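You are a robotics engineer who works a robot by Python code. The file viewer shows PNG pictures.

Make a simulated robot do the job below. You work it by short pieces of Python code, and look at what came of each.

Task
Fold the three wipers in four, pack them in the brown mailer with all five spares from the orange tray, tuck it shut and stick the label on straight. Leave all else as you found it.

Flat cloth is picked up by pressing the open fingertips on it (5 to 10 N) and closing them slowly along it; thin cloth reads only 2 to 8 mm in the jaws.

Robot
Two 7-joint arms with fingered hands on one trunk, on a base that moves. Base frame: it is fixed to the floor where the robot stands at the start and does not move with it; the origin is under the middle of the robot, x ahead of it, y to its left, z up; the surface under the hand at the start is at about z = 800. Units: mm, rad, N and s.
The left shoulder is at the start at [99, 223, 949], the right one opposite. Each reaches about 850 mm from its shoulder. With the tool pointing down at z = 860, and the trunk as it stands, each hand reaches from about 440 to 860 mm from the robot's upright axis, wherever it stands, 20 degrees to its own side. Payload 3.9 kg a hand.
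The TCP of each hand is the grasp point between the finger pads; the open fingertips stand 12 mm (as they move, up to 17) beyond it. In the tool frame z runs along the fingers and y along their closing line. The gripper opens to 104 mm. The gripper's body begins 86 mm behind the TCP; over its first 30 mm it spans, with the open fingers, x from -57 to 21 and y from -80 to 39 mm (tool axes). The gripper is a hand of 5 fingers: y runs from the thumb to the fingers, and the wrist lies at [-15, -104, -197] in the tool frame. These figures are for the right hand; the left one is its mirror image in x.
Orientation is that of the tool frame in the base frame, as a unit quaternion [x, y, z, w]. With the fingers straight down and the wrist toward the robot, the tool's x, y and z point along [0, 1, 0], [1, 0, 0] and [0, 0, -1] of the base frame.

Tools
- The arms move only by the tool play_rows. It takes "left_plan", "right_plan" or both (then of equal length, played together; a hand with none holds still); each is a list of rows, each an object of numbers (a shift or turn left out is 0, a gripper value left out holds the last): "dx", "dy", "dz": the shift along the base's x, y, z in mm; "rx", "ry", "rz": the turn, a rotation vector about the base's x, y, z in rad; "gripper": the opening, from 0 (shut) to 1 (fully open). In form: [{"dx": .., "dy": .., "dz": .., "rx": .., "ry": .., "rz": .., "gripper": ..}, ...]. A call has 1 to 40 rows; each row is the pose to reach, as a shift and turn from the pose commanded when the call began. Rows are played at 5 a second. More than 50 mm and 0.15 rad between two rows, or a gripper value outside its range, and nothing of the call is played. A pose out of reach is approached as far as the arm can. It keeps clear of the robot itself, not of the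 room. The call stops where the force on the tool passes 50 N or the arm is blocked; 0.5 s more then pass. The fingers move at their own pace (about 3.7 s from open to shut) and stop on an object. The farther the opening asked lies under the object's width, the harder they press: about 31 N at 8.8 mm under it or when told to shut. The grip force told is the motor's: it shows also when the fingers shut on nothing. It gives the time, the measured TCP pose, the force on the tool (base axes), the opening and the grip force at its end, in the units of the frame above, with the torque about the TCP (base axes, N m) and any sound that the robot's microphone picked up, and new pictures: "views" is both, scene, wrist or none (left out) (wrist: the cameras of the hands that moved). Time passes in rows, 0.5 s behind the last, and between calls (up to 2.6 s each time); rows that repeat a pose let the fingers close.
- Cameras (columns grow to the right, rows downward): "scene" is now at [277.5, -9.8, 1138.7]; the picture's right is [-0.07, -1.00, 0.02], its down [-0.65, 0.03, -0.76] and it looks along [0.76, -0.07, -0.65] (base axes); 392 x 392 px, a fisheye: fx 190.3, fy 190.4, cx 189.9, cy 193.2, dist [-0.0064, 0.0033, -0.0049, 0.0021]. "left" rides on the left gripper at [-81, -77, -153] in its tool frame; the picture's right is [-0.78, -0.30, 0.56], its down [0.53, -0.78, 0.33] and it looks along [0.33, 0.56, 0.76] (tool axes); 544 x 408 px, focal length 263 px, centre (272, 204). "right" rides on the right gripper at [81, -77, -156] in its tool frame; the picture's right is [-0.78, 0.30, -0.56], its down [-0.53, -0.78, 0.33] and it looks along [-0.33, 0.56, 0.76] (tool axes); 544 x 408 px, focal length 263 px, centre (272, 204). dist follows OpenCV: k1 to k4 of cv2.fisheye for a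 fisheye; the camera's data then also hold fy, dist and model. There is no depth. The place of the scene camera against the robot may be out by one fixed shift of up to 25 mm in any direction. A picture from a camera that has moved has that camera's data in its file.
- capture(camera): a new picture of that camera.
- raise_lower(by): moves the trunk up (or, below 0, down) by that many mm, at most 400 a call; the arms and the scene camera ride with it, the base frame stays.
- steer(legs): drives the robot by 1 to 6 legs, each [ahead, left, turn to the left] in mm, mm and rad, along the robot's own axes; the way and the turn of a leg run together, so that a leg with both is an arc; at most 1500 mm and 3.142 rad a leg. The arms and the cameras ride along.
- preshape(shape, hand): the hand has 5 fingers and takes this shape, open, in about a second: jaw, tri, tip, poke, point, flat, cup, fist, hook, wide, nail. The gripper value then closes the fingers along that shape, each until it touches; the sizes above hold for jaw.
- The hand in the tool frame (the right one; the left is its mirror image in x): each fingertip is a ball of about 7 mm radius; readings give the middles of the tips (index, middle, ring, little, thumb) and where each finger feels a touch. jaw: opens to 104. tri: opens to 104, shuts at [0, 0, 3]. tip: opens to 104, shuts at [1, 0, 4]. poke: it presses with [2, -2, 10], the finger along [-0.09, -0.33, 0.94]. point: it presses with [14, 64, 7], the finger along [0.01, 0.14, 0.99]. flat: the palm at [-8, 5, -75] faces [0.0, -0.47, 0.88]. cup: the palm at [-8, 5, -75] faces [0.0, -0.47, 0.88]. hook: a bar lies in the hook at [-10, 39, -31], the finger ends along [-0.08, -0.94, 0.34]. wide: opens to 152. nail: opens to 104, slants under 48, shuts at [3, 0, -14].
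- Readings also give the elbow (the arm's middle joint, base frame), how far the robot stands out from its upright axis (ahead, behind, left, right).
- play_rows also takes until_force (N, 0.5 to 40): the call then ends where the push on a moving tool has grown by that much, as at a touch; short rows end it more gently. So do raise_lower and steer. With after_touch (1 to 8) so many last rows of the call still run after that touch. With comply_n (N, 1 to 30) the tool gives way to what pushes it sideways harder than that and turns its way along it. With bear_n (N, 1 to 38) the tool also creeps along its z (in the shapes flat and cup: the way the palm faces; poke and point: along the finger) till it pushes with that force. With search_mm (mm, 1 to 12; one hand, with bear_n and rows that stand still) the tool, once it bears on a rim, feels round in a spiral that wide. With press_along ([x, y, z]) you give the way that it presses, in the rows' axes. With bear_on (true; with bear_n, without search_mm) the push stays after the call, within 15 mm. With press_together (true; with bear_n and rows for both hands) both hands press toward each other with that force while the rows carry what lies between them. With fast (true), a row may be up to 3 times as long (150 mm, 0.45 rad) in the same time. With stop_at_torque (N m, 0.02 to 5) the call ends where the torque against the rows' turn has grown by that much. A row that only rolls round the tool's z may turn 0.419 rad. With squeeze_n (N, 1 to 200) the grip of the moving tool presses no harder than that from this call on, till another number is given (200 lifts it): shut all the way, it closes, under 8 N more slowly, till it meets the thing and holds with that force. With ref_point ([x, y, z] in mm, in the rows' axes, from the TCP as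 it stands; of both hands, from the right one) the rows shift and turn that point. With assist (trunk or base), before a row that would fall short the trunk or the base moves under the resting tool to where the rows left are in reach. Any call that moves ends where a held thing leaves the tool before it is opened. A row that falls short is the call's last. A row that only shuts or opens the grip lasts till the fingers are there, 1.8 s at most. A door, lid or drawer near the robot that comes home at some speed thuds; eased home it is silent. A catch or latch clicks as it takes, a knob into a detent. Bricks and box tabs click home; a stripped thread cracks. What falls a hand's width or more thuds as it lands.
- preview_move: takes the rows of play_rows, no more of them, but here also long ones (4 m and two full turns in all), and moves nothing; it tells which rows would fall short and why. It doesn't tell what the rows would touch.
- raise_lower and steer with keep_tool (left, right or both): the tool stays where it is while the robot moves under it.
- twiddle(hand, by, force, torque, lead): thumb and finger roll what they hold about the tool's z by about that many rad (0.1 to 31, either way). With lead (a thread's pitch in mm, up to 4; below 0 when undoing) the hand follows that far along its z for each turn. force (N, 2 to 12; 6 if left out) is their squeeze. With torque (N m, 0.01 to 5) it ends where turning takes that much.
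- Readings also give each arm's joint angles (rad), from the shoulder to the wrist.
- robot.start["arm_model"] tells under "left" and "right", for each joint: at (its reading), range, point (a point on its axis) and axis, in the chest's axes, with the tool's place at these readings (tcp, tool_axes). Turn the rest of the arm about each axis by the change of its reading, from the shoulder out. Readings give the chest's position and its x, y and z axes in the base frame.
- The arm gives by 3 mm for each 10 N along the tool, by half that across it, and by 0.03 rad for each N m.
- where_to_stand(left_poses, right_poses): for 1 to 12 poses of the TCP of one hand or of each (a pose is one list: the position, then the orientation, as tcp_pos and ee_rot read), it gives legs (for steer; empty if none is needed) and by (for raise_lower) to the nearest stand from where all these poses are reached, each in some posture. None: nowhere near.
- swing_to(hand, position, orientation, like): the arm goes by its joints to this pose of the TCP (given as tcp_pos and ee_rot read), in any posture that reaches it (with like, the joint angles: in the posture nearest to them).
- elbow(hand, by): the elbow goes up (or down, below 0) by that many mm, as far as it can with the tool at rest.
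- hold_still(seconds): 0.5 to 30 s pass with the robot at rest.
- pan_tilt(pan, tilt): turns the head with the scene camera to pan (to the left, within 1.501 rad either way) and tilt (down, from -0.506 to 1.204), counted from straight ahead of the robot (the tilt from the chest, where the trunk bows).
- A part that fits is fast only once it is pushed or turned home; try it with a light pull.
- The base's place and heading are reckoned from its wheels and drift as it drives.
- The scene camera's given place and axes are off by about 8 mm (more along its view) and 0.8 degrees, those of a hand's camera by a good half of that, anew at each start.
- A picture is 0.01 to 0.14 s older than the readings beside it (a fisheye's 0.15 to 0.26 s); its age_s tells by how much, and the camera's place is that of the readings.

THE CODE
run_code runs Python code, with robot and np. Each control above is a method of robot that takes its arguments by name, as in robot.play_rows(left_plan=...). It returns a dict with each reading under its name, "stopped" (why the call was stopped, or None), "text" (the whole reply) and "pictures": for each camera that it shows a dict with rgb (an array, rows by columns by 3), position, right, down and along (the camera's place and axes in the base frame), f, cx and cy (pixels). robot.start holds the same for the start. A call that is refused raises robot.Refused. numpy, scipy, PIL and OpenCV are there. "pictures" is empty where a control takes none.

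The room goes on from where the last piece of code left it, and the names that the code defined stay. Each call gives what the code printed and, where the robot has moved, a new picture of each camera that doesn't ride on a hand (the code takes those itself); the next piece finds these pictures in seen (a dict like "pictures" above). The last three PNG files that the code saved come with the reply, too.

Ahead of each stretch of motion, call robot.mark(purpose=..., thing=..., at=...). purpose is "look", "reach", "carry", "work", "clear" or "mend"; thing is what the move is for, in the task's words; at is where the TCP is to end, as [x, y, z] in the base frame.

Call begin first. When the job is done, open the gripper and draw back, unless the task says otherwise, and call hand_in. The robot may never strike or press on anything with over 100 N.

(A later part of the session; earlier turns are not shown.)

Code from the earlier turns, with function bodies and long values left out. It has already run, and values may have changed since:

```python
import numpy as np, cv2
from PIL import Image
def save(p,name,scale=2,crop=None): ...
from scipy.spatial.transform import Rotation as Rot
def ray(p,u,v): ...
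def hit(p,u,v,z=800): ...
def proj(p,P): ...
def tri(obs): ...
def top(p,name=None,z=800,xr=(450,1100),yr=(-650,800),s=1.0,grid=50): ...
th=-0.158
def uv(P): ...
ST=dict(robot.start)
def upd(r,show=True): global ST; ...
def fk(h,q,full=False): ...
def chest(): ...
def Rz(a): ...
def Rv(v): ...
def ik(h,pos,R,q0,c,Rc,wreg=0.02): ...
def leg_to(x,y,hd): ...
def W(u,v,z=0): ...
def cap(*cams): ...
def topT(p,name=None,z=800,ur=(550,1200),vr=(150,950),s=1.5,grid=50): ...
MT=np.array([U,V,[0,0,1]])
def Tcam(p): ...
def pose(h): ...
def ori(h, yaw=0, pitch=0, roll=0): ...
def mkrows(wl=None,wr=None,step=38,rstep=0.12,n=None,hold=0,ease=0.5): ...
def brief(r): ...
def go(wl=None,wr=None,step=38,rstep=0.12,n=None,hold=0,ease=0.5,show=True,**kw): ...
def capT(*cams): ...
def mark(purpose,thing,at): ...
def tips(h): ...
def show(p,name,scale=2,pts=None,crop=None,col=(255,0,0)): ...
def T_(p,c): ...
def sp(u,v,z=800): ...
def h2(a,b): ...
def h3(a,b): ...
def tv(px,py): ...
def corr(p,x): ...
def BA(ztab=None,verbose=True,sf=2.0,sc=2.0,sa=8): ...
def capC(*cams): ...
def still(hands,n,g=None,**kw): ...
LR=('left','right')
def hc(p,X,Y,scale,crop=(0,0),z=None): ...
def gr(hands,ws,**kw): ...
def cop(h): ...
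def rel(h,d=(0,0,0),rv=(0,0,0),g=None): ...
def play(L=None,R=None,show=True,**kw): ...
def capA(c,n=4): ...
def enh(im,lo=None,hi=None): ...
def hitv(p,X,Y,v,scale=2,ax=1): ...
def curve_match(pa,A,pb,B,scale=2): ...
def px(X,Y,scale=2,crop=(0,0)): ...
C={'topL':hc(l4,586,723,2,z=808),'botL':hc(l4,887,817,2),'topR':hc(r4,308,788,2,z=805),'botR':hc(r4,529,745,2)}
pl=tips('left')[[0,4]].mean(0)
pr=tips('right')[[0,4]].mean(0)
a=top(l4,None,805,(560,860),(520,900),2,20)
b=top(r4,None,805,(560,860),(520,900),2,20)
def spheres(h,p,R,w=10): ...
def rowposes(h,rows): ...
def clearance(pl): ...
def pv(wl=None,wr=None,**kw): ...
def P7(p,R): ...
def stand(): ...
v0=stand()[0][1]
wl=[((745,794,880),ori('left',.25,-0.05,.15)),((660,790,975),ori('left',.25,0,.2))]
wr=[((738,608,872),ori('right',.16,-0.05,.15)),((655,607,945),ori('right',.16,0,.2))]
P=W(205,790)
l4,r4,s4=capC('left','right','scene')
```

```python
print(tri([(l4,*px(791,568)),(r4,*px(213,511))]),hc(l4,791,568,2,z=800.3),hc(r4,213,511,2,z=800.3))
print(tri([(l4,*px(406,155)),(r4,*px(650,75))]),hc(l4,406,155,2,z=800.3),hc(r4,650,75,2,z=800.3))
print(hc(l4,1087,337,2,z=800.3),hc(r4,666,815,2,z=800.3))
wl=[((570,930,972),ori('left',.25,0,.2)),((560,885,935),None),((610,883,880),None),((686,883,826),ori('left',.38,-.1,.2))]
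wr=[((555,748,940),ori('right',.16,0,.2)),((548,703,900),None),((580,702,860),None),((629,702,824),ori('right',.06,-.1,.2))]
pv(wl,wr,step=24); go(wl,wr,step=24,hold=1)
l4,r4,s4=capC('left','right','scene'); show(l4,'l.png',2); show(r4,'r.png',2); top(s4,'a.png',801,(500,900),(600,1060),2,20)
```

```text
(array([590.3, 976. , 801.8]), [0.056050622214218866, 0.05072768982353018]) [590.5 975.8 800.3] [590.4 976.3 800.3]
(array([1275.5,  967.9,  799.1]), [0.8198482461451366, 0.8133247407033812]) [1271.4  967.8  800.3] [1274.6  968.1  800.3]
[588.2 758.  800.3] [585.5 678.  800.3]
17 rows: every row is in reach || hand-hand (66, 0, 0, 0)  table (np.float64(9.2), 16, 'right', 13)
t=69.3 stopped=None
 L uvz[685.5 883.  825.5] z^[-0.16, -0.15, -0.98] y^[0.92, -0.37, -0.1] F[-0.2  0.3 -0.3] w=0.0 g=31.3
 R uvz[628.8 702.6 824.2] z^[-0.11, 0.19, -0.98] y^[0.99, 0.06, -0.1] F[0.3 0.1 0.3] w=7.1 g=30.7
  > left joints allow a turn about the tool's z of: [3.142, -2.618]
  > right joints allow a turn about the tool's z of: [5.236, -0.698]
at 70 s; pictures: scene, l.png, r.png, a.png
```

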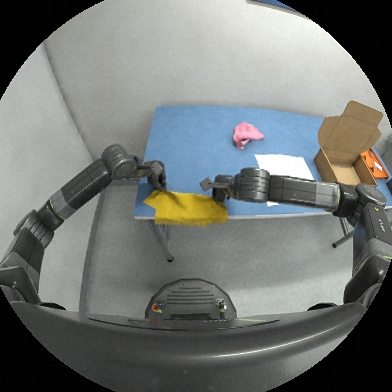

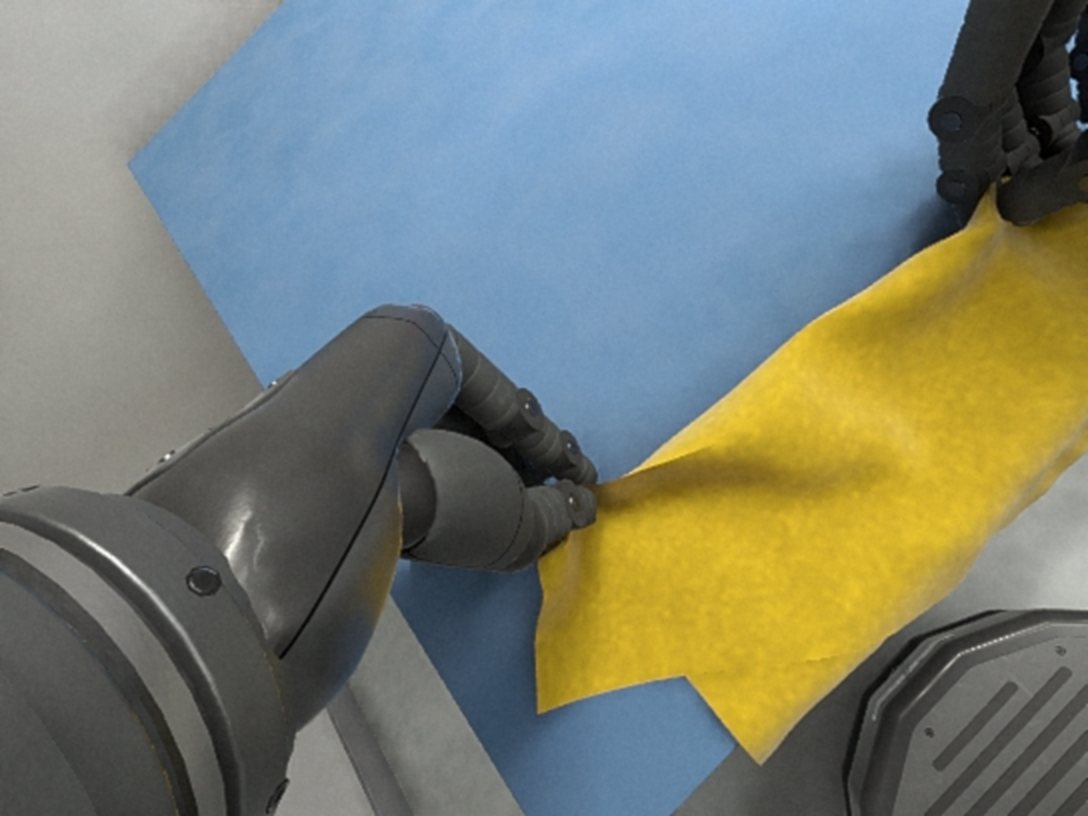

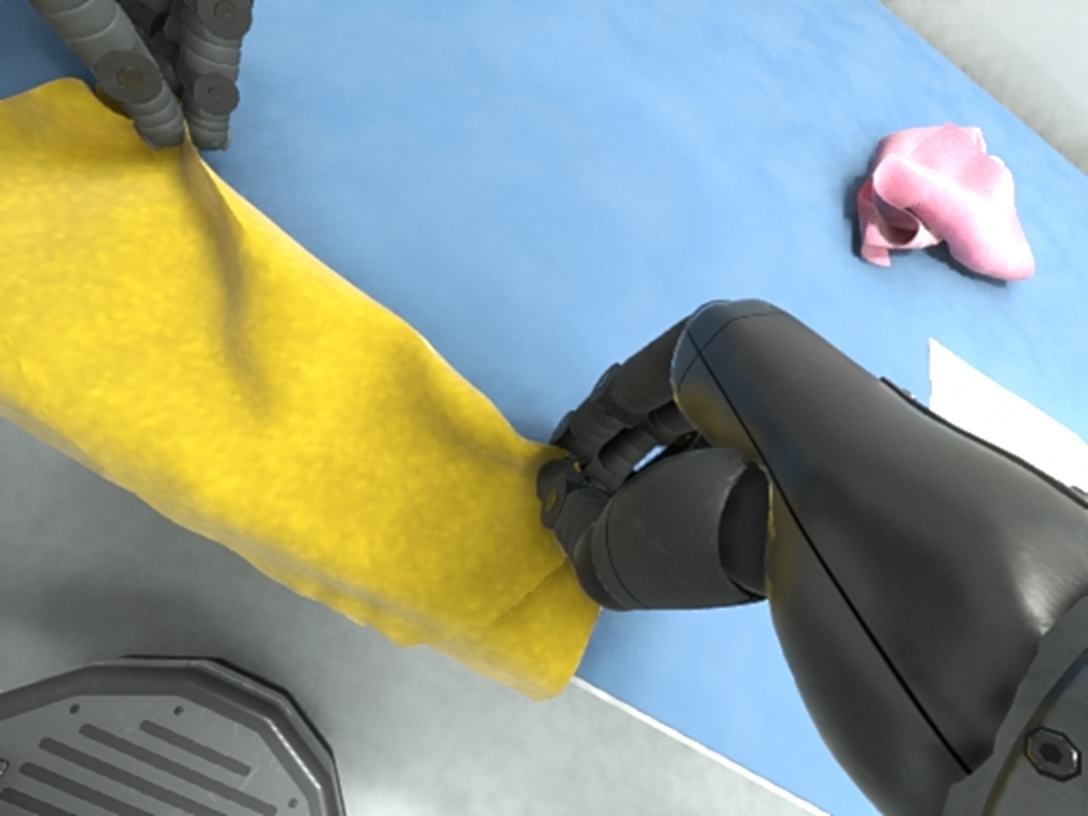

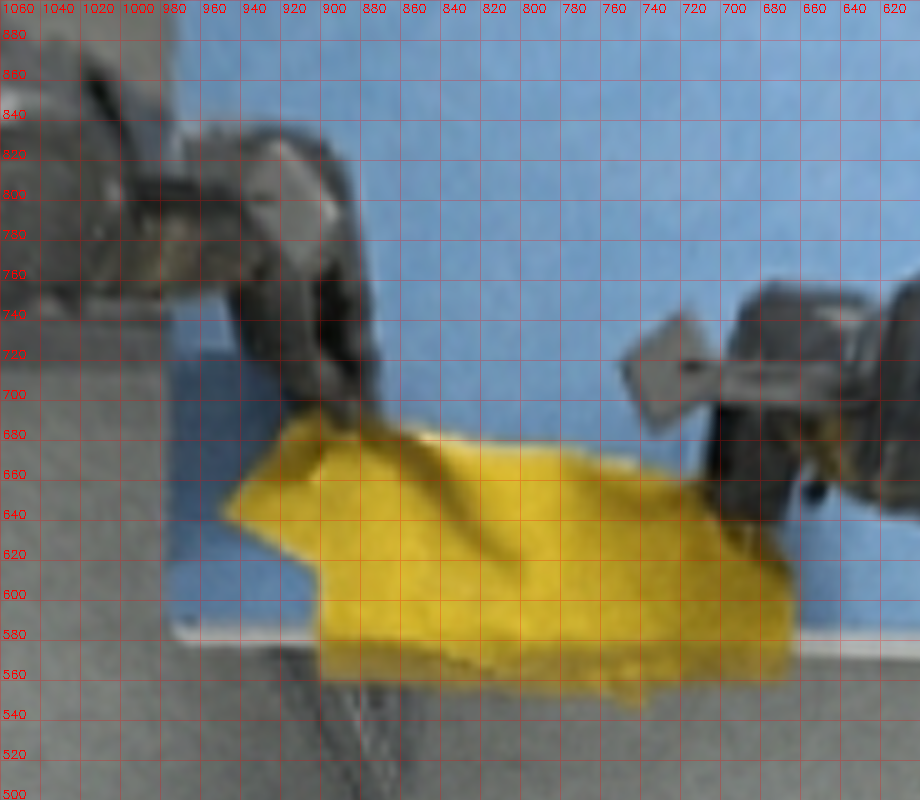

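```python
def corners_hint():
    print('botL',tri([(l4,*px(761,765)),(s4,*proj(s4,np.array([560,901,801.])))]))
    print('botR',tri([(r4,*px(538,700)),(s4,*proj(s4,np.array([558,667,801.])))]))
corners_hint()
play([rel('left',(x,0,0)) for x in(4,10,15,15)],[rel('right',(x,0,0)) for x in(5,13,20,20)])
l4,r4,s4=capC('left','right','scene'); show(l4,'l.png',2); show(r4,'r.png',2); top(s4,'a.png',801,(500,760),(620,1000),3,20)
```

```text
botL (array([576.7, 907.9, 763.9]), [0.6874389898224785, 0.6867546904834158])
botR (array([574.8, 657.6, 765.5]), [1.7958632954248375, 1.7950974768125019])
t=70.5 stopped=None
 L uvz[700.5 882.7 825.6] z^[-0.16, -0.15, -0.98] y^[0.92, -0.37, -0.1] F[ 0.1  0.1 -0.4] w=0.0 g=30.5
 R uvz[648.7 703.3 823.6] z^[-0.11, 0.19, -0.97] y^[0.99, 0.06, -0.1] F[0.2 0.1 0.1] w=7.1 g=30.7
  > left joints allow a turn about the tool's z of: [2.269, -2.967]
  > right joints allow a turn about the tool's z of: [5.411, -0.698]
at 71 s; pictures: scene, l.png, r.png, a.png
```

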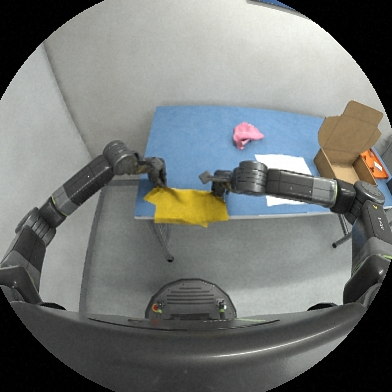

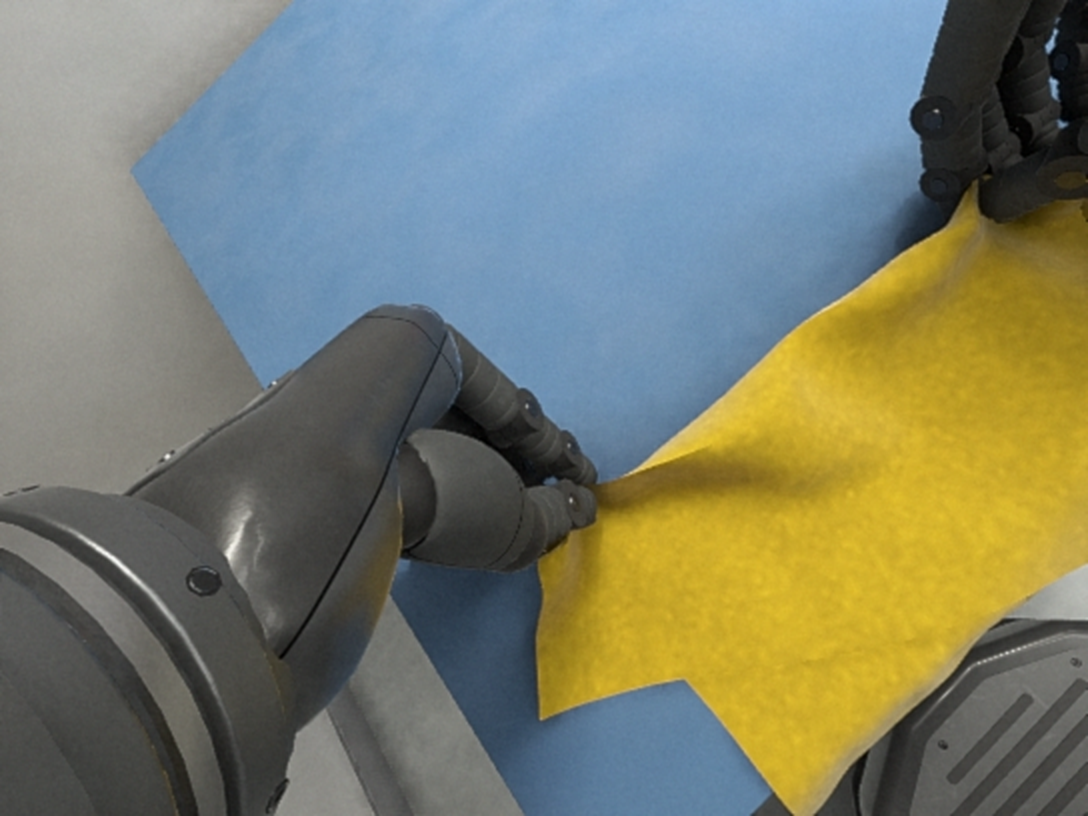

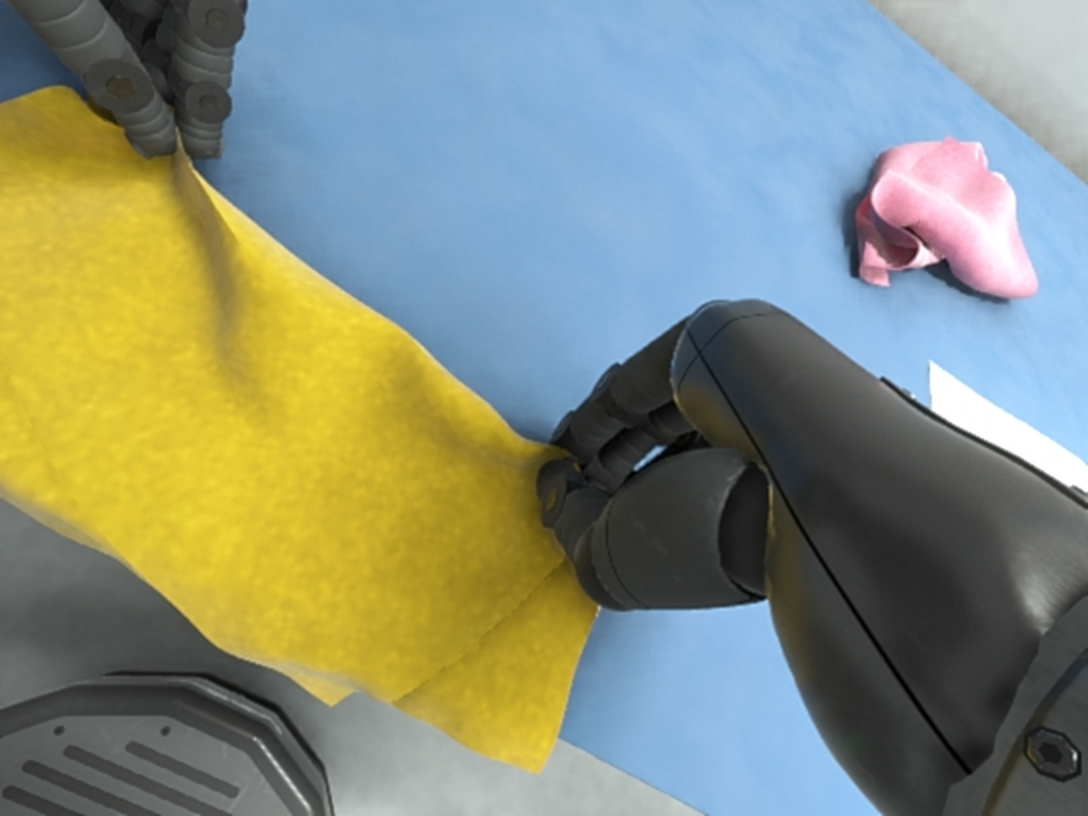

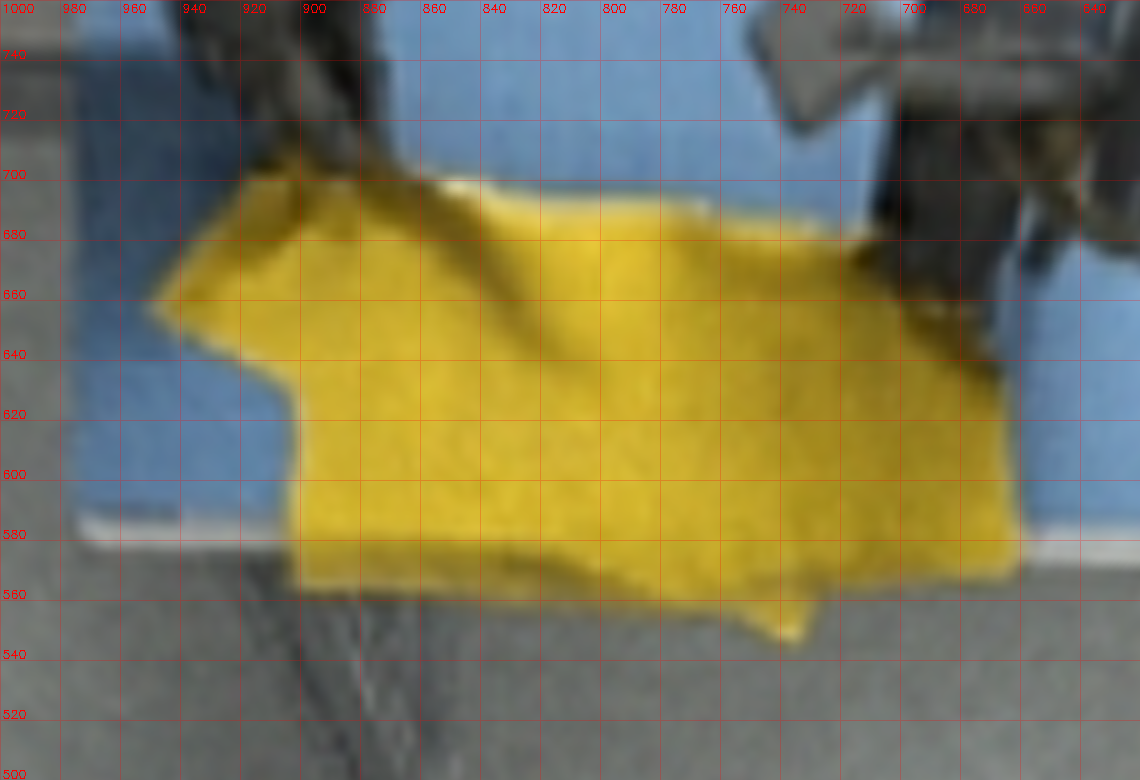

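```python
def sv(s,u,v,z=801): return (s,*proj(s,np.array([u,v,z],float)))
print('botL',tri([(l4,*px(800,822)),sv(s4,563,903)]))
print('botR',tri([(r4,*px(540,772)),sv(s4,569,661)]))
print('topR',tri([(r4,*px(331,706)),sv(s4,546,735)]))
print('topL',tri([(l4,*px(541,720)),sv(s4,657,951)]))
s4=capA('scene'); show(s4,'a.png',12,None,(140,180,240,235))
```

```text
botL (array([574.3, 908.3, 776.2]), [0.031193251785082723, 0.030093521071062862])
botR (array([574. , 657.9, 791.8]), [1.1758332409703443, 1.175139269713959])
topR (array([562.5, 730.6, 762.4]), [0.7664467936464338, 0.7657509338567435])
topL (array([653.8, 949.6, 806.2]), [0.11134614624185458, 0.1120557553554106])
at 71 s; pictures: a.png
```

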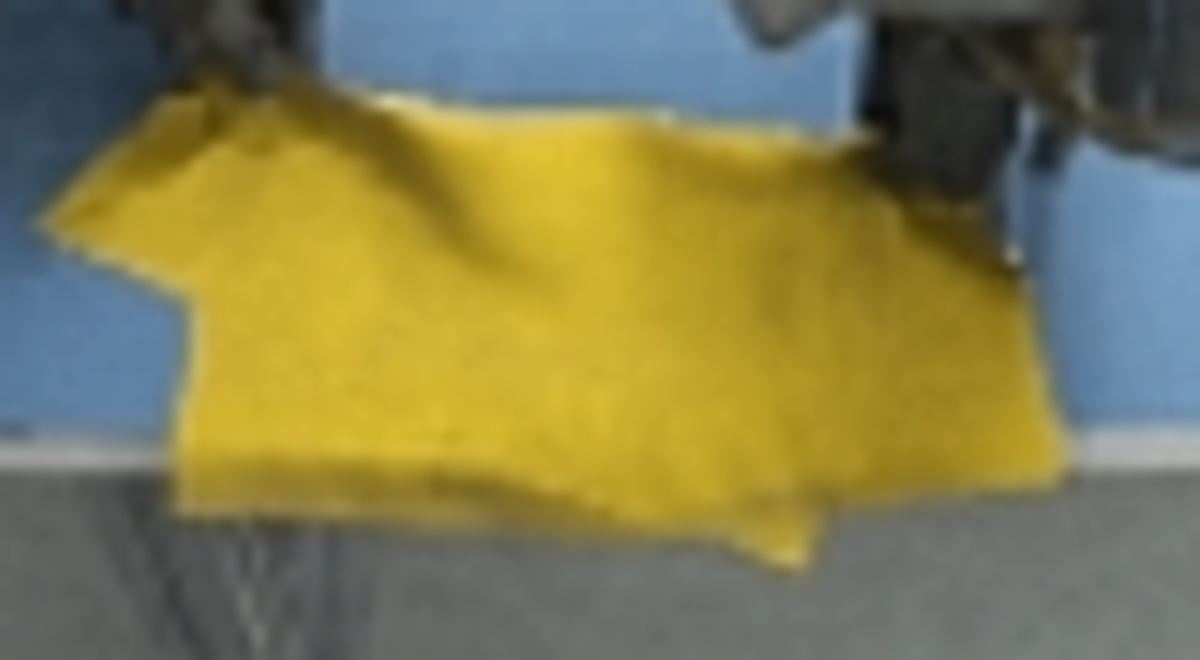

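```python
play(None,[rel('right',(x,0,0)) for x in(-5,-11,-15)],show=False)
mark('clear','yellow wiper',(690,883,860))
play([rel('left',(0,0,0.5*i),g=22) for i in range(4)],[rel('right',(0,0,0.5*i),g=22) for i in range(4)],show=False)
def thumb_to_tcp(h,T,R,w): return np.array(T,float)-R@np.array([0,-(w/2+7.5),3.])
RL=ori('left',0,1.3,.15); RR=ori('right',0,1.3,.15)
a=thumb_to_tcp('left',(535,894,760),RL,50); b=thumb_to_tcp('right',(531,673,760),RR,50); print(a,b)
wl=[((700,885,865),None,22),((610,892,880),ori('left',.15,.5,.2),50),((545,894,835),ori('left',0,1.05,.17),50),(a,RL,50)]
wr=[((636,700,865),None,22),((590,685,880),ori('right',.05,.5,.2),50),((541,675,835),ori('right',0,1.05,.17),50),(b,RR,50)]
pl=pv(wl,wr)
```

```text
[540.8 894.4 792.1] [536.8 672.6 792.1]
18 rows: right hand would fall short: row 7, 8, 9, 10, 11, 12, 13, 14, 15, 16, 17, 18 (row 7: joint 5 at its end (1 is at the shoulder); short by 8.0 mm and 0.105 rad; another posture of the arm reaches the last pose; with assist the robot looks for a place from which the rows are in reach) || hand-hand (48, 17, 0, 0)  table (np.float64(27.8), 17, 'left', 13)
at 74 s; pictures: scene
```

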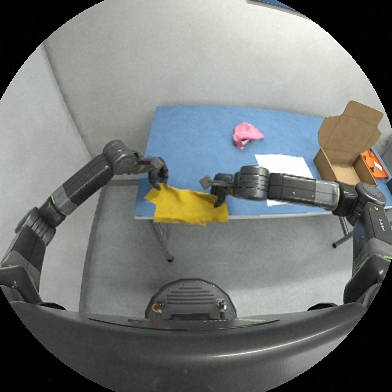

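```python
def chestT():
    c,Rc=chest(); return MT@c,MT@Rc
def track(h,poses,q0=None,wreg=0.02,pr=True):
    c,Rc=chestT(); q=np.array(ST[h+'_joint angles'] if q0 is None else q0,float); out=[]
    for i,(p,R,*_) in enumerate(poses):
        q,e,er,m=ik(h,p,R,q,c,Rc,wreg); out.append(q)
        if pr: print(i,np.round(q,2).tolist(),f'e={e:.0f},{er:.2f}','elbow',(c+Rc@fk(h,q,True)[2][3]).round())
    return out
print(ST['left_joint angles'],ST['right_joint angles'])
qL=track('left',rowposes('left',pl['left_plan'])[::2]+rowposes('left',pl['left_plan'])[-1:])
q=np.array(ST['right_joint angles']); q[4]+=np.pi; q[5]*=-1; q[6]+=np.pi
qR=track('right',rowposes('right',pl['right_plan'])[::2]+rowposes('right',pl['right_plan'])[-1:],q)
print(robot.preview_move(left_plan=pl['left_plan'])['text'])
```

```text
[0.867, 0.618, -1.012, 1.731, 0.864, -1.155, 0.618] [1.162, 0.756, -1.55, 2.047, -2.499, 1.157, -1.689]
0 [1.04, 0.68, -1.2, 1.75, 0.96, -1.09, 0.71] e=0,0.00 elbow [ 458. 1206. 1036.]
1 [1.11, 0.71, -1.25, 1.8, 0.99, -1.09, 0.76] e=0,0.00 elbow [ 461. 1215. 1055.]
2 [1.0, 0.79, -1.2, 1.99, 0.76, -1.06, 0.93] e=0,0.00 elbow [ 434. 1236. 1041.]
3 [0.66, 0.84, -1.02, 2.24, 0.27, -1.06, 1.12] e=0,0.00 elbow [ 372. 1249.  992.]
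4 [0.19, 0.75, -0.8, 2.37, -0.25, -1.0, 1.12] e=0,0.00 elbow [ 282. 1228.  929.]
5 [-0.09, 0.68, -0.8, 2.35, -0.83, -0.87, 1.33] e=0,0.00 elbow [ 211. 1212.  911.]
6 [-0.14, 0.69, -0.96, 2.2, -1.41, -0.94, 1.74] e=0,0.00 elbow [ 194. 1212.  912.]
7 [-0.06, 0.68, -1.12, 2.0, -1.72, -1.12, 2.0] e=0,0.00 elbow [ 211. 1208.  908.]
8 [0.01, 0.63, -1.22, 1.78, -1.89, -1.28, 2.17] e=0,0.00 elbow [ 228. 1193.  897.]
9 [0.03, 0.6, -1.25, 1.69, -1.94, -1.35, 2.22] e=0,0.00 elbow [ 234. 1185.  892.]
0 [1.08, 0.75, -1.39, 2.06, 0.68, -1.24, 1.35] e=0,0.00 elbow [ 446.  360. 1050.]
1 [1.13, 0.77, -1.39, 2.1, 0.72, -1.27, 1.36] e=0,0.00 elbow [ 448.  354. 1064.]
2 [1.02, 0.82, -1.32, 2.22, 0.52, -1.29, 1.4] e=0,0.00 elbow [ 427.  344. 1045.]
3 [0.6, 0.81, -1.06, 2.37, 0.08, -1.29, 1.3] e=0,0.00 elbow [360. 344. 977.]
4 [0.15, 0.74, -0.84, 2.42, -0.37, -1.1, 1.2] e=0,0.00 elbow [267. 360. 926.]
5 [-0.11, 0.72, -0.82, 2.37, -0.88, -0.91, 1.39] e=0,0.00 elbow [202. 366. 918.]
6 [-0.15, 0.74, -0.96, 2.22, -1.42, -0.95, 1.79] e=0,0.00 elbow [191. 361. 924.]
7 [-0.07, 0.73, -1.12, 2.01, -1.72, -1.13, 2.05] e=0,0.00 elbow [207. 364. 919.]
8 [-0.0, 0.68, -1.22, 1.8, -1.89, -1.29, 2.2] e=0,0.00 elbow [223. 379. 907.]
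9 [0.02, 0.65, -1.25, 1.71, -1.94, -1.35, 2.26] e=0,0.00 elbow [228. 388. 901.]
every row is in reach
left fingertips at the last pose, as now bent (base frame): [[682.0, 790.0, 809.0], [686.0, 806.0, 808.0], [687.0, 824.0, 808.0], [681.0, 841.0, 814.0], [672.0, 798.0, 773.0]]
at 74 s; pictures: scene
```

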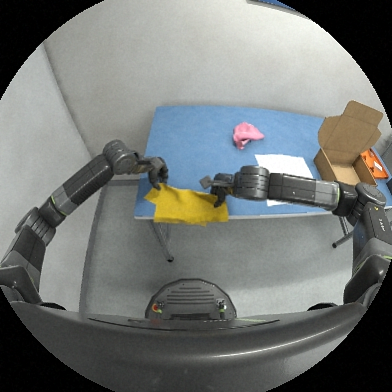

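```python
def simswing(h,q0,q1,other=None,n=11):
    c,Rc=chestT()
    for t in np.linspace(0,1,n):
        q=q0+(q1-q0)*t; p,R=fk(h,q); p=c+Rc@p; R=Rc@R; a,ra=spheres(h,p,R,50)
        s=''
        if other:
            b,rb=spheres(*other); s=f'other {(np.linalg.norm(a[:,None]-b[None],axis=2)-ra[:,None]-rb[None]).min():.0f}'
        print(f'{t:.1f}',p.round(),f'low {(a[:,2]-ra).min():.0f} umin {(a[:,0]-ra).min():.0f}',s)
c,Rc=chestT()
pA=(610,640,940); RA=ori('right',0.05,0.1,.2)
qA=ik('right',pA,RA,np.array(ST['right_joint angles']),c,Rc)[0]
pB=(545,640,905); RB=ori('right',0,0.8,.17)
qB=ik('right',pB,RB,qR[5],c,Rc)[0]; print(qA,qB)
simswing('right',qA,qB,('left',a,RL,50))
```

```text
[ 1.3  1.1 -1.4  2.4 -2.5  1.2 -1.7] [-0.2  0.9 -0.8  2.5 -1.  -1.   1.5]
0.0 [610. 640. 940.] low 925 umin 436 other 258
0.1 [560. 711. 931.] low 901 umin 426 other 182
0.2 [518. 766. 950.] low 897 umin 415 other 136
0.3 [493. 800. 985.] low 917 umin 403 other 122
0.4 [ 490.  811. 1022.] low 948 umin 388 other 139
0.5 [ 504.  803. 1046.] low 953 umin 373 other 155
0.6 [ 527.  781. 1051.] low 902 umin 356 other 178
0.7 [ 549.  751. 1035.] low 878 umin 338 other 197
0.8 [ 562.  716. 1002.] low 885 umin 320 other 169
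0.9 [561. 679. 956.] low 912 umin 300 other 174
1.0 [545. 640. 905.] low 871 umin 280 other 198
at 74 s; pictures: none, as the robot has not moved
```

```python
mark('reach','yellow wiper',(580,894,815))
wr=[((640,700,868),None,22),((625,670,915),None,50),((612,645,935),None,50),(pA,RA,50)]
pv(wl,wr); go(wl,wr)
pB=(540,660,850); RB=ori('right',0,1.05,.17); c,Rc=chestT()
qB=ik('right',pB,RB,qR[6],c,Rc)[0]; print(qB)
simswing('right',np.array(ST['right_joint angles']),qB,('left',*pose('left'),50),6)
x=P7(pB,RB); r=upd(robot.swing_to(hand='right',position=x[:3],orientation=x[3:],like=[float(v) for v in qB])); print(ST['right_joint angles'])
pv(None,[(b,RR,50)]); go(None,[(b,RR,50)],step=25,hold=1)
l4,r4,s4=capC('left','right','scene'); show(l4,'l.png',2,tips('left')); show(r4,'r.png',2,tips('right')); top(s4,'a.png',801,(480,760),(620,1000),3,20)
```

```text
18 rows: every row is in reach || hand-hand (70, 0, 0, 0)  table (np.float64(27.8), 17, 'left', 13)
t=78.8 stopped=None
 L uvz[540.  894.  792.1] z^[0.95, -0.15, -0.27] y^[0.27, -0.0, 0.96] F[0.1 1.3 0.4] w=48.6 g=0.2
 R uvz[610.  639.9 940.1] z^[0.09, 0.2, -0.98] y^[0.99, 0.05, 0.1] F[0.9 0.3 0. ] w=46.4 g=0.1
  > left joints allow a turn about the tool's z of: [1.571, -1.396]
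  > right joints allow a turn about the tool's z of: [5.236, -0.698]
[-0.1  0.8 -1.   2.1 -1.6 -1.1  2. ]
0.0 [607. 641. 941.] low 926 umin 432 other 257
0.2 [549. 758. 932.] low 881 umin 427 other 144
0.4 [533. 805. 966.] low 898 umin 408 other 97
0.6 [554. 787. 967.] low 837 umin 375 other 103
0.8 [564. 735. 920.] low 795 umin 328 other 113
1.0 [540. 660. 850.] low 800 umin 267 other 105
t=83.3 stopped=None
 L uvz[539.8 894.5 792. ] z^[0.95, -0.15, -0.27] y^[0.27, -0.0, 0.96] F[0.2 1.4 0.4] w=48.6 g=0.1
 R uvz[540.  660.7 850. ] z^[0.86, 0.17, -0.49] y^[0.49, -0.0, 0.87] F[-0.6  1.3 -1.2] w=46.4 g=0.0
[-0.124, 0.799, -1.033, 2.147, -1.62, -1.052, 1.977]
3 rows: every row is in reach || hand-hand (48, 2, 0, 0)  table (np.float64(31.1), 2, 'right', 13)
t=85.0 stopped=None
 L uvz[539.9 894.6 791.9] z^[0.95, -0.15, -0.27] y^[0.27, -0.0, 0.96] F[-0.   1.4  0.5] w=48.6 g=0.3
 R uvz[536.5 671.6 791.3] z^[0.95, 0.14, -0.27] y^[0.27, -0.0, 0.96] F[-1.7  1.8 -1.7] w=46.4 g=0.0
  > right joints allow a turn about the tool's z of: [1.571, -1.571]
at 85 s; pictures: scene, l.png, r.png, a.png
```

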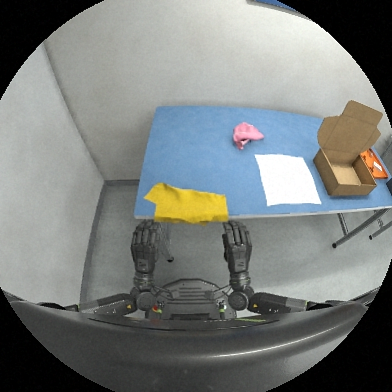

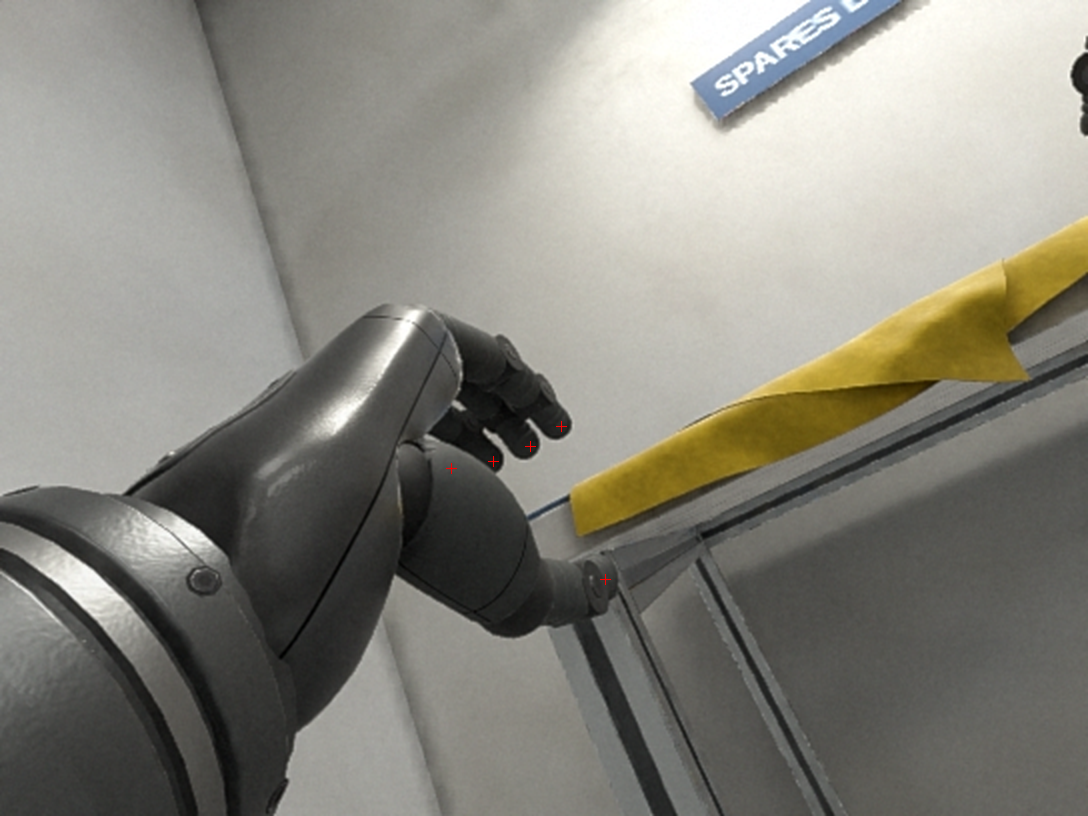

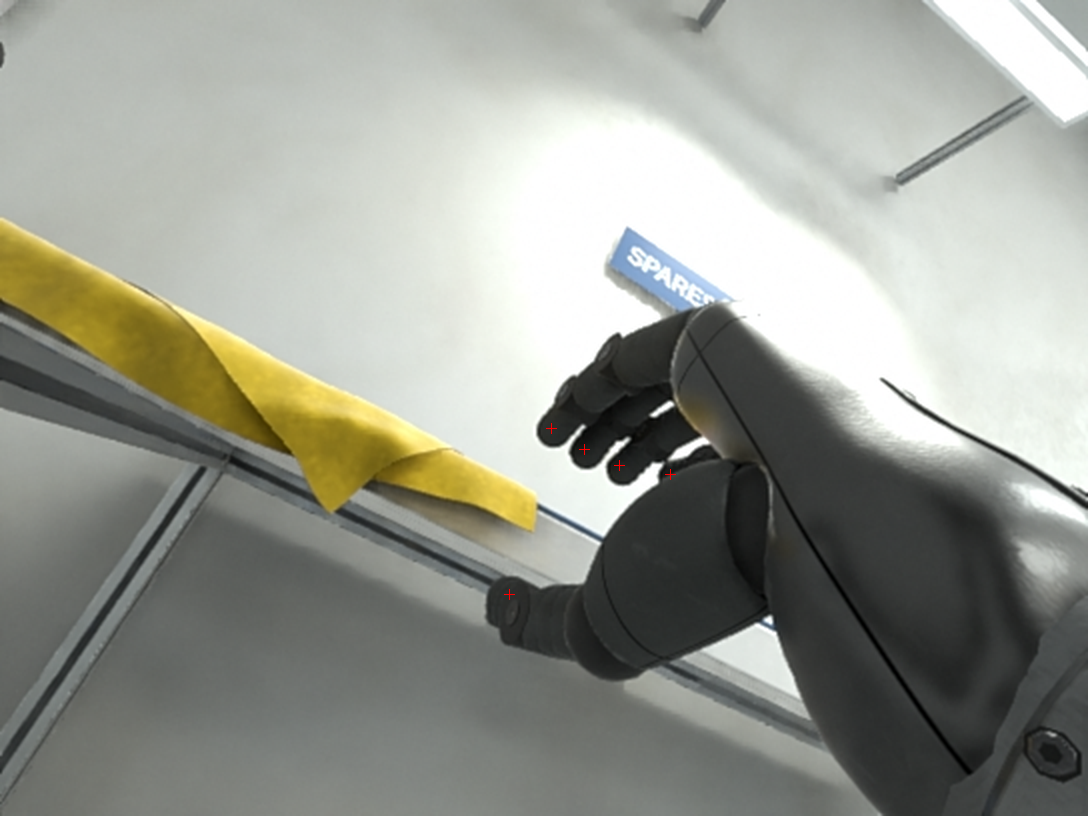

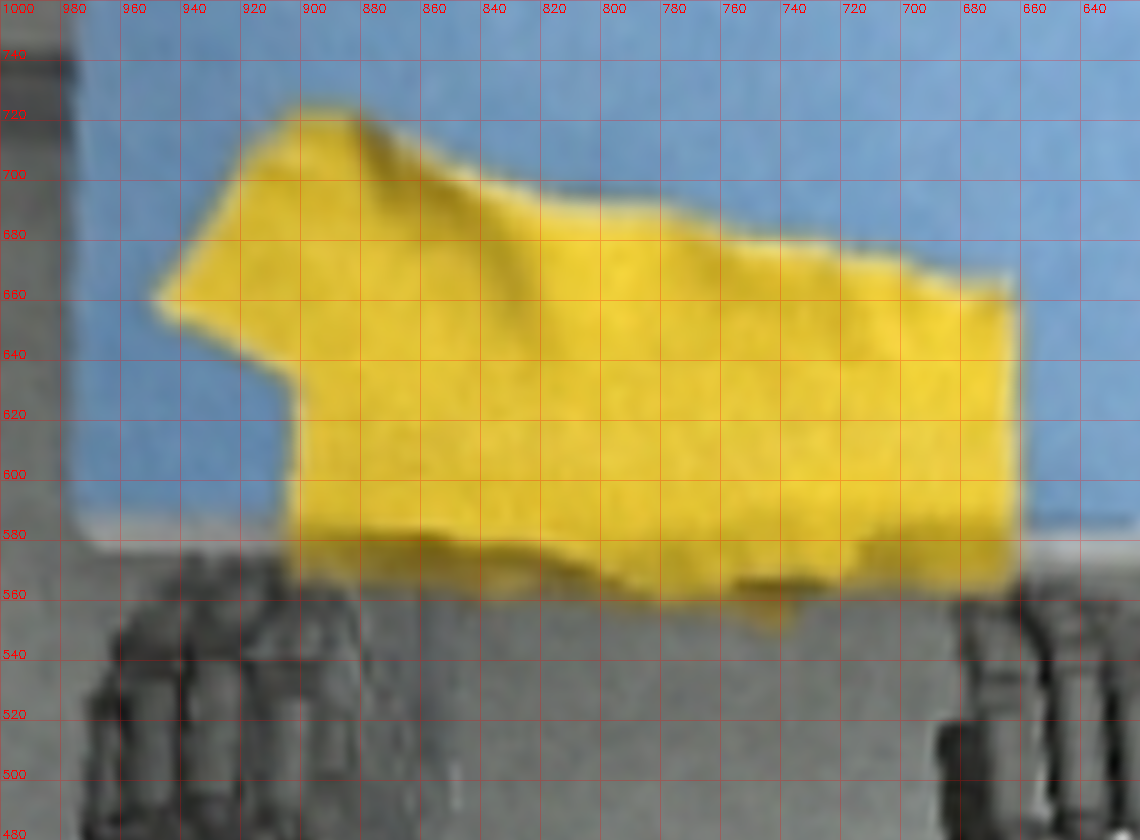

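```python
print('botL',tri([(l4,*px(580,536)),sv(s4,567,903)]))
print('botR',tri([(r4,*px(533,531)),sv(s4,563,663)]))
print('topR',tri([(r4,*px(332,513)),(l4,*px(1029,379)),sv(s4,549,739)]))
print('L top edge',hitv(l4,530,517,590,ax=0),hitv(l4,569,490,588,ax=0),'bottom',hitv(l4,610,549,590,ax=0),hitv(l4,720,500,589,ax=0))
print('R top edge',hitv(r4,540,506,585.5,ax=0),'bottom',hitv(r4,553,577,585.5,ax=0))
for u in (570,575,580): print(hitv(l4,580,536,u,ax=0),hitv(l4,620,522,u,ax=0),hitv(r4,533,531,u,ax=0),hitv(r4,490,510,u,ax=0))
show(l4,'l.png',8,None,(250,190,380,320)); show(r4,'r.png',8,None,(180,190,310,330))
```

```text
botL (array([576.9, 907.6, 779.8]), [0.25403429359356133, 0.2497083677808784])
botR (array([570.5, 660. , 785.2]), [0.5855153411326168, 0.5834395318347454])
topR (array([567.3, 734.5, 758.6]), [0.4703389101226309, 0.617628228389758, 0.8927597648408475])
L top edge [590. 931. 800.] [588.  906.5 802.6] bottom [590.  901.  769.7] [589.  846.4 768.1]
R top edge [585.5 657.5 798. ] bottom [585.5 638.5 772.8]
[570.  905.9 779.3] [570.  887.2 777.1] [570.  660.8 785.1] [570.  681.1 784.9]
[575.  907.4 779.7] [575.  888.2 777.5] [575.  659.2 785.6] [575.  679.9 785.4]
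[580.  908.8 780.2] [580.  889.2 777.9] [580.  657.5 786.2] [580.  678.8 785.9]
at 85 s; pictures: l.png, r.png
```

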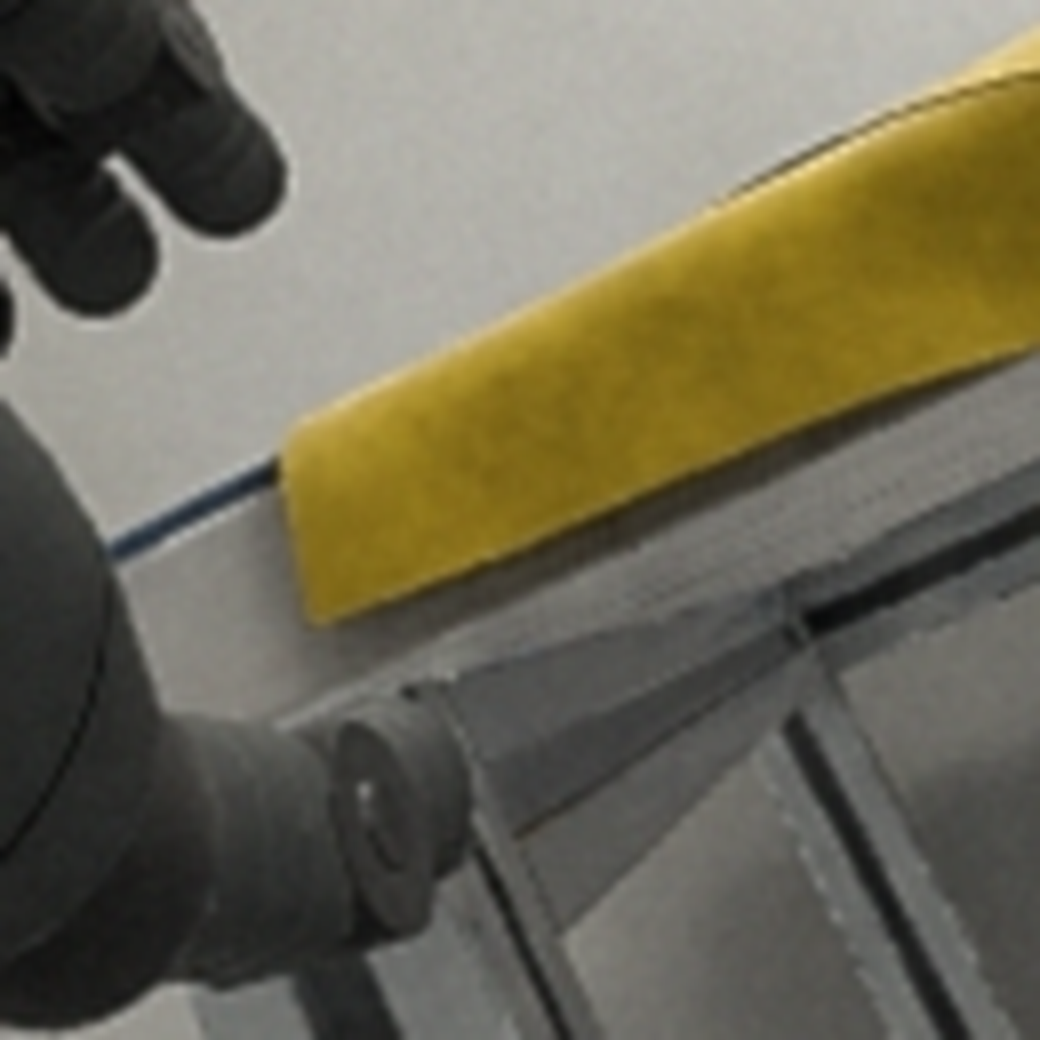

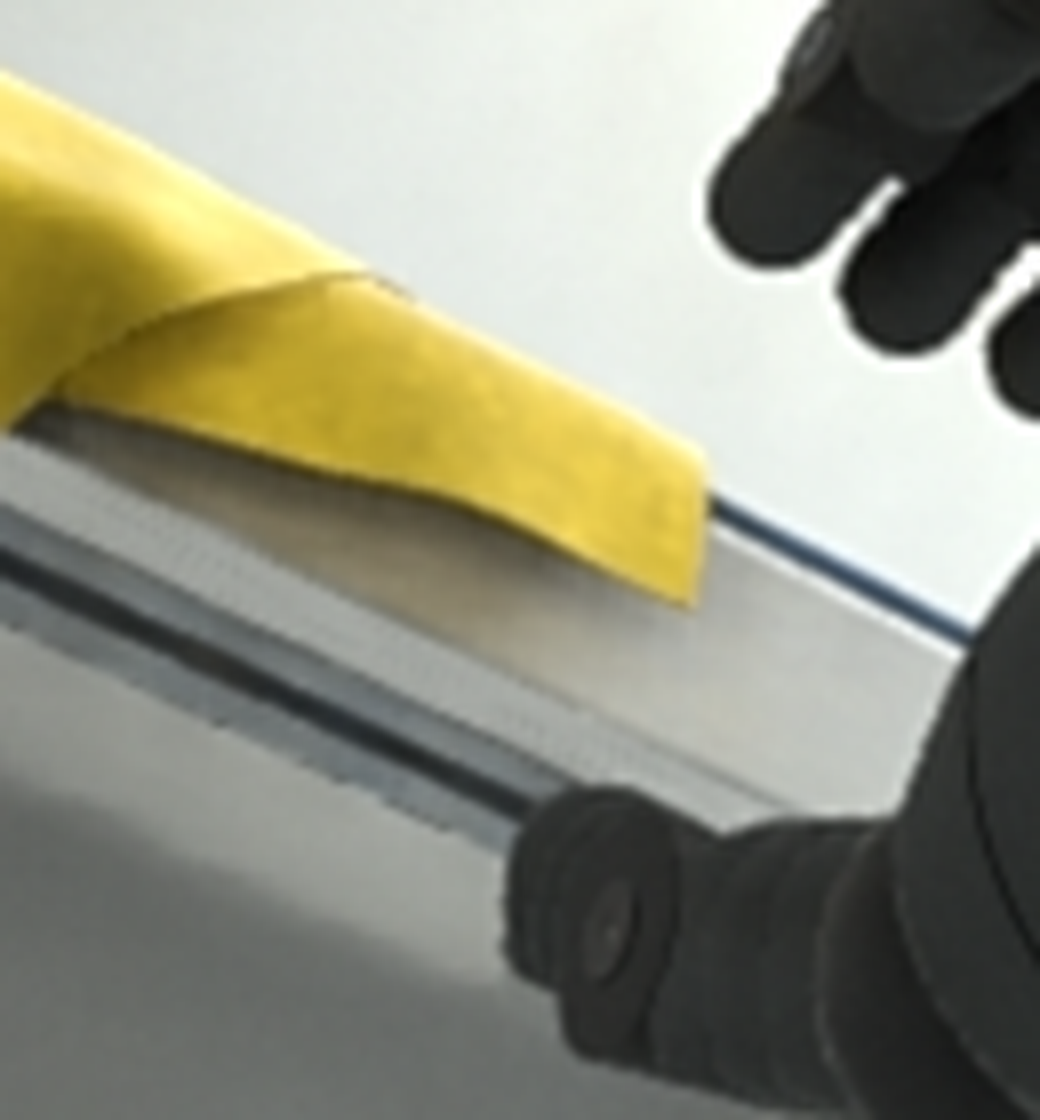

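```python
def tt(h,T,R):
    return np.array(T,float)-R@np.array(ST[h+'_fingertips'][4])
wl=[(tt('left',T,RL),RL) for T in[(570,893,760),(579,893,764),(578.5,893,777),(575,893,790)]]
wr=[(tt('right',T,RR),RR) for T in[(566,675,763),(575,675,768),(574.5,675,781),(571.5,675,791)]]
go(wl,wr,step=9,hold=1)
l5,r5=capC('left','right'); Image.fromarray(np.hstack([show(l5,None,5,None,(220,170,400,330)),show(r5,None,5,None,(170,170,350,330))])).save('a.png')
```

```text
t=87.2 stopped=None
 L uvz[581.  894.3 823.4] z^[0.95, -0.15, -0.27] y^[0.27, -0.0, 0.96] F[0.5 1.2 0.3] w=48.6 g=0.1
 R uvz[577.8 674.5 823.2] z^[0.95, 0.15, -0.27] y^[0.27, 0.0, 0.96] F[-1.7  1.8 -1.7] w=46.4 g=0.1
  > left joints allow a turn about the tool's z of: [1.396, -1.745]
  > right joints allow a turn about the tool's z of: [2.094, -1.396]
at 87 s; pictures: scene, a.png
```

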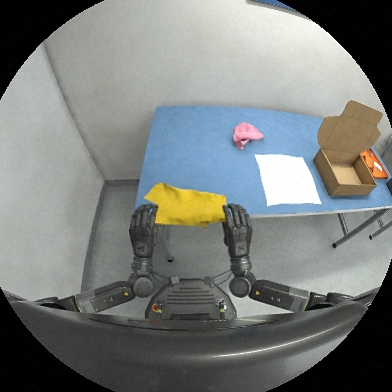

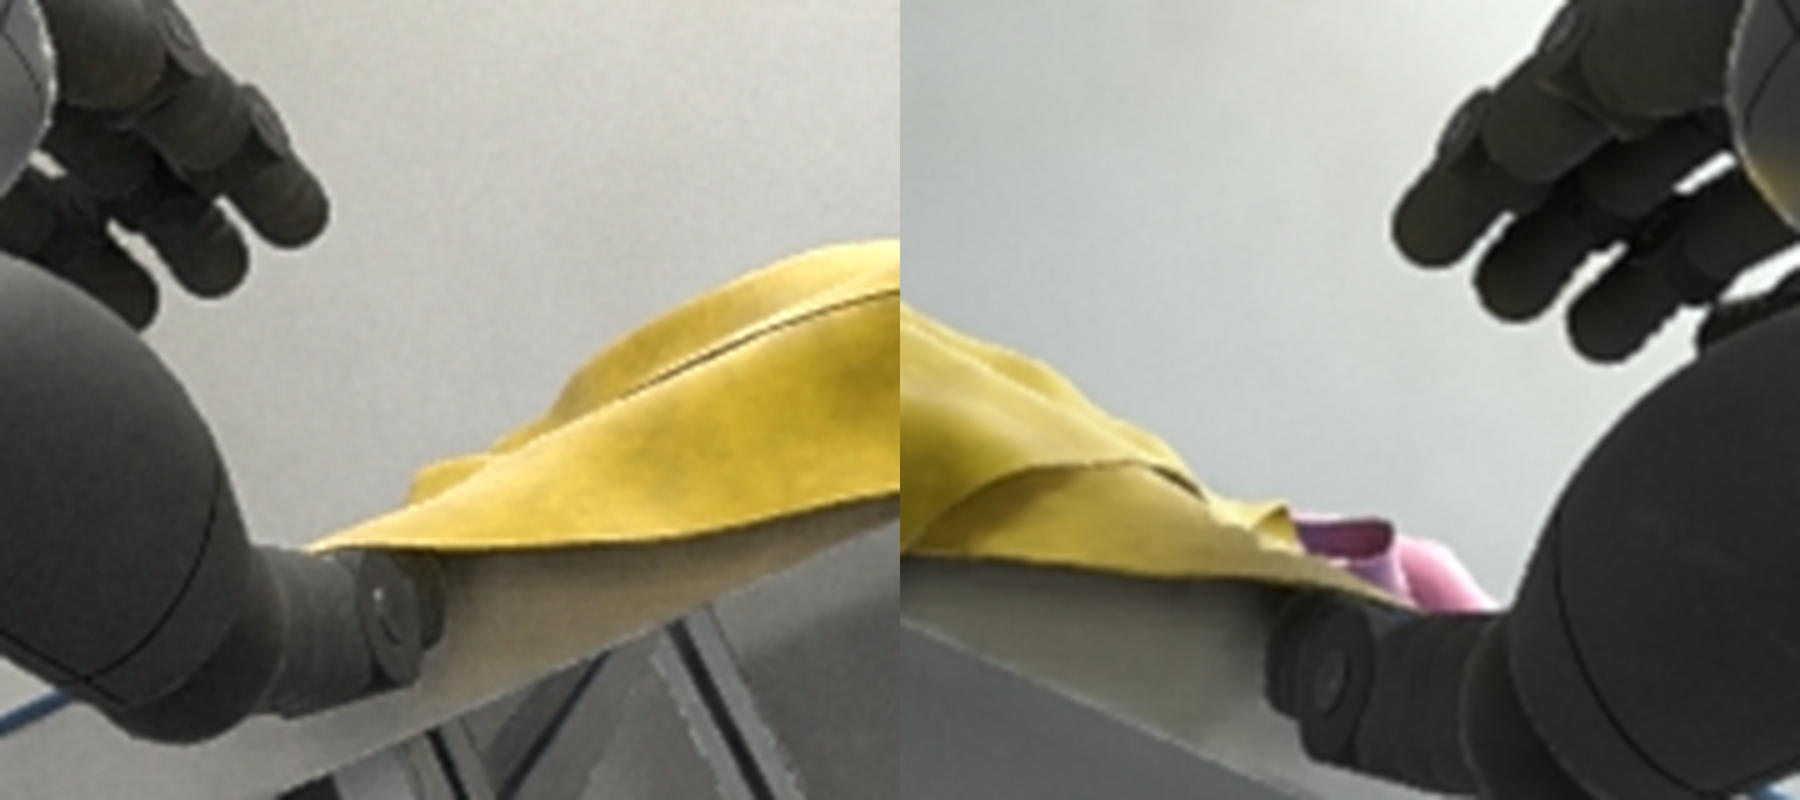

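```python
mark('work','yellow wiper',(578,894,812))
rows=lambda h:[rel(h,(-0.3*i,0,-1.1*i),g=0) for i in range(1,11)]+[rel(h,(-3,0,-11),g=0)]
r=play(rows('left'),rows('right'))
print(ST['left_fingertips'],ST['right_fingertips'])
l5,r5,s5=capC('left','right','scene'); Image.fromarray(np.hstack([show(l5,None,5,None,(220,170,400,330)),show(r5,None,5,None,(170,170,350,330))])).save('a.png')
```

```text
t=90.1 stopped=None
 L uvz[578.8 894.3 812.8] z^[0.95, -0.15, -0.26] y^[0.27, 0.0, 0.96] F[0.5 1.  0.6] w=0.0 g=30.9
 R uvz[575.1 675.  812.6] z^[0.95, 0.15, -0.27] y^[0.27, 0.0, 0.96] F[-2.7  0.5 -1.1] w=0.0 g=31.2
  > left joints allow a turn about the tool's z of: [1.396, -1.745]
  > right joints allow a turn about the tool's z of: [1.92, -1.396]
[[-6.9, 3.9, 5.3], [11.4, -0.6, 2.9], [28.2, -0.8, 0.4], [42.8, 0.6, -11.1], [-0.1, 0.3, 1.8]] [[6.6, 4.2, 3.9], [-12.3, 1.8, 4.6], [-26.6, -0.1, -0.2], [-41.8, 0.9, -13.1], [-0.7, -4.3, 3.1]]
at 90 s; pictures: scene, a.png
```

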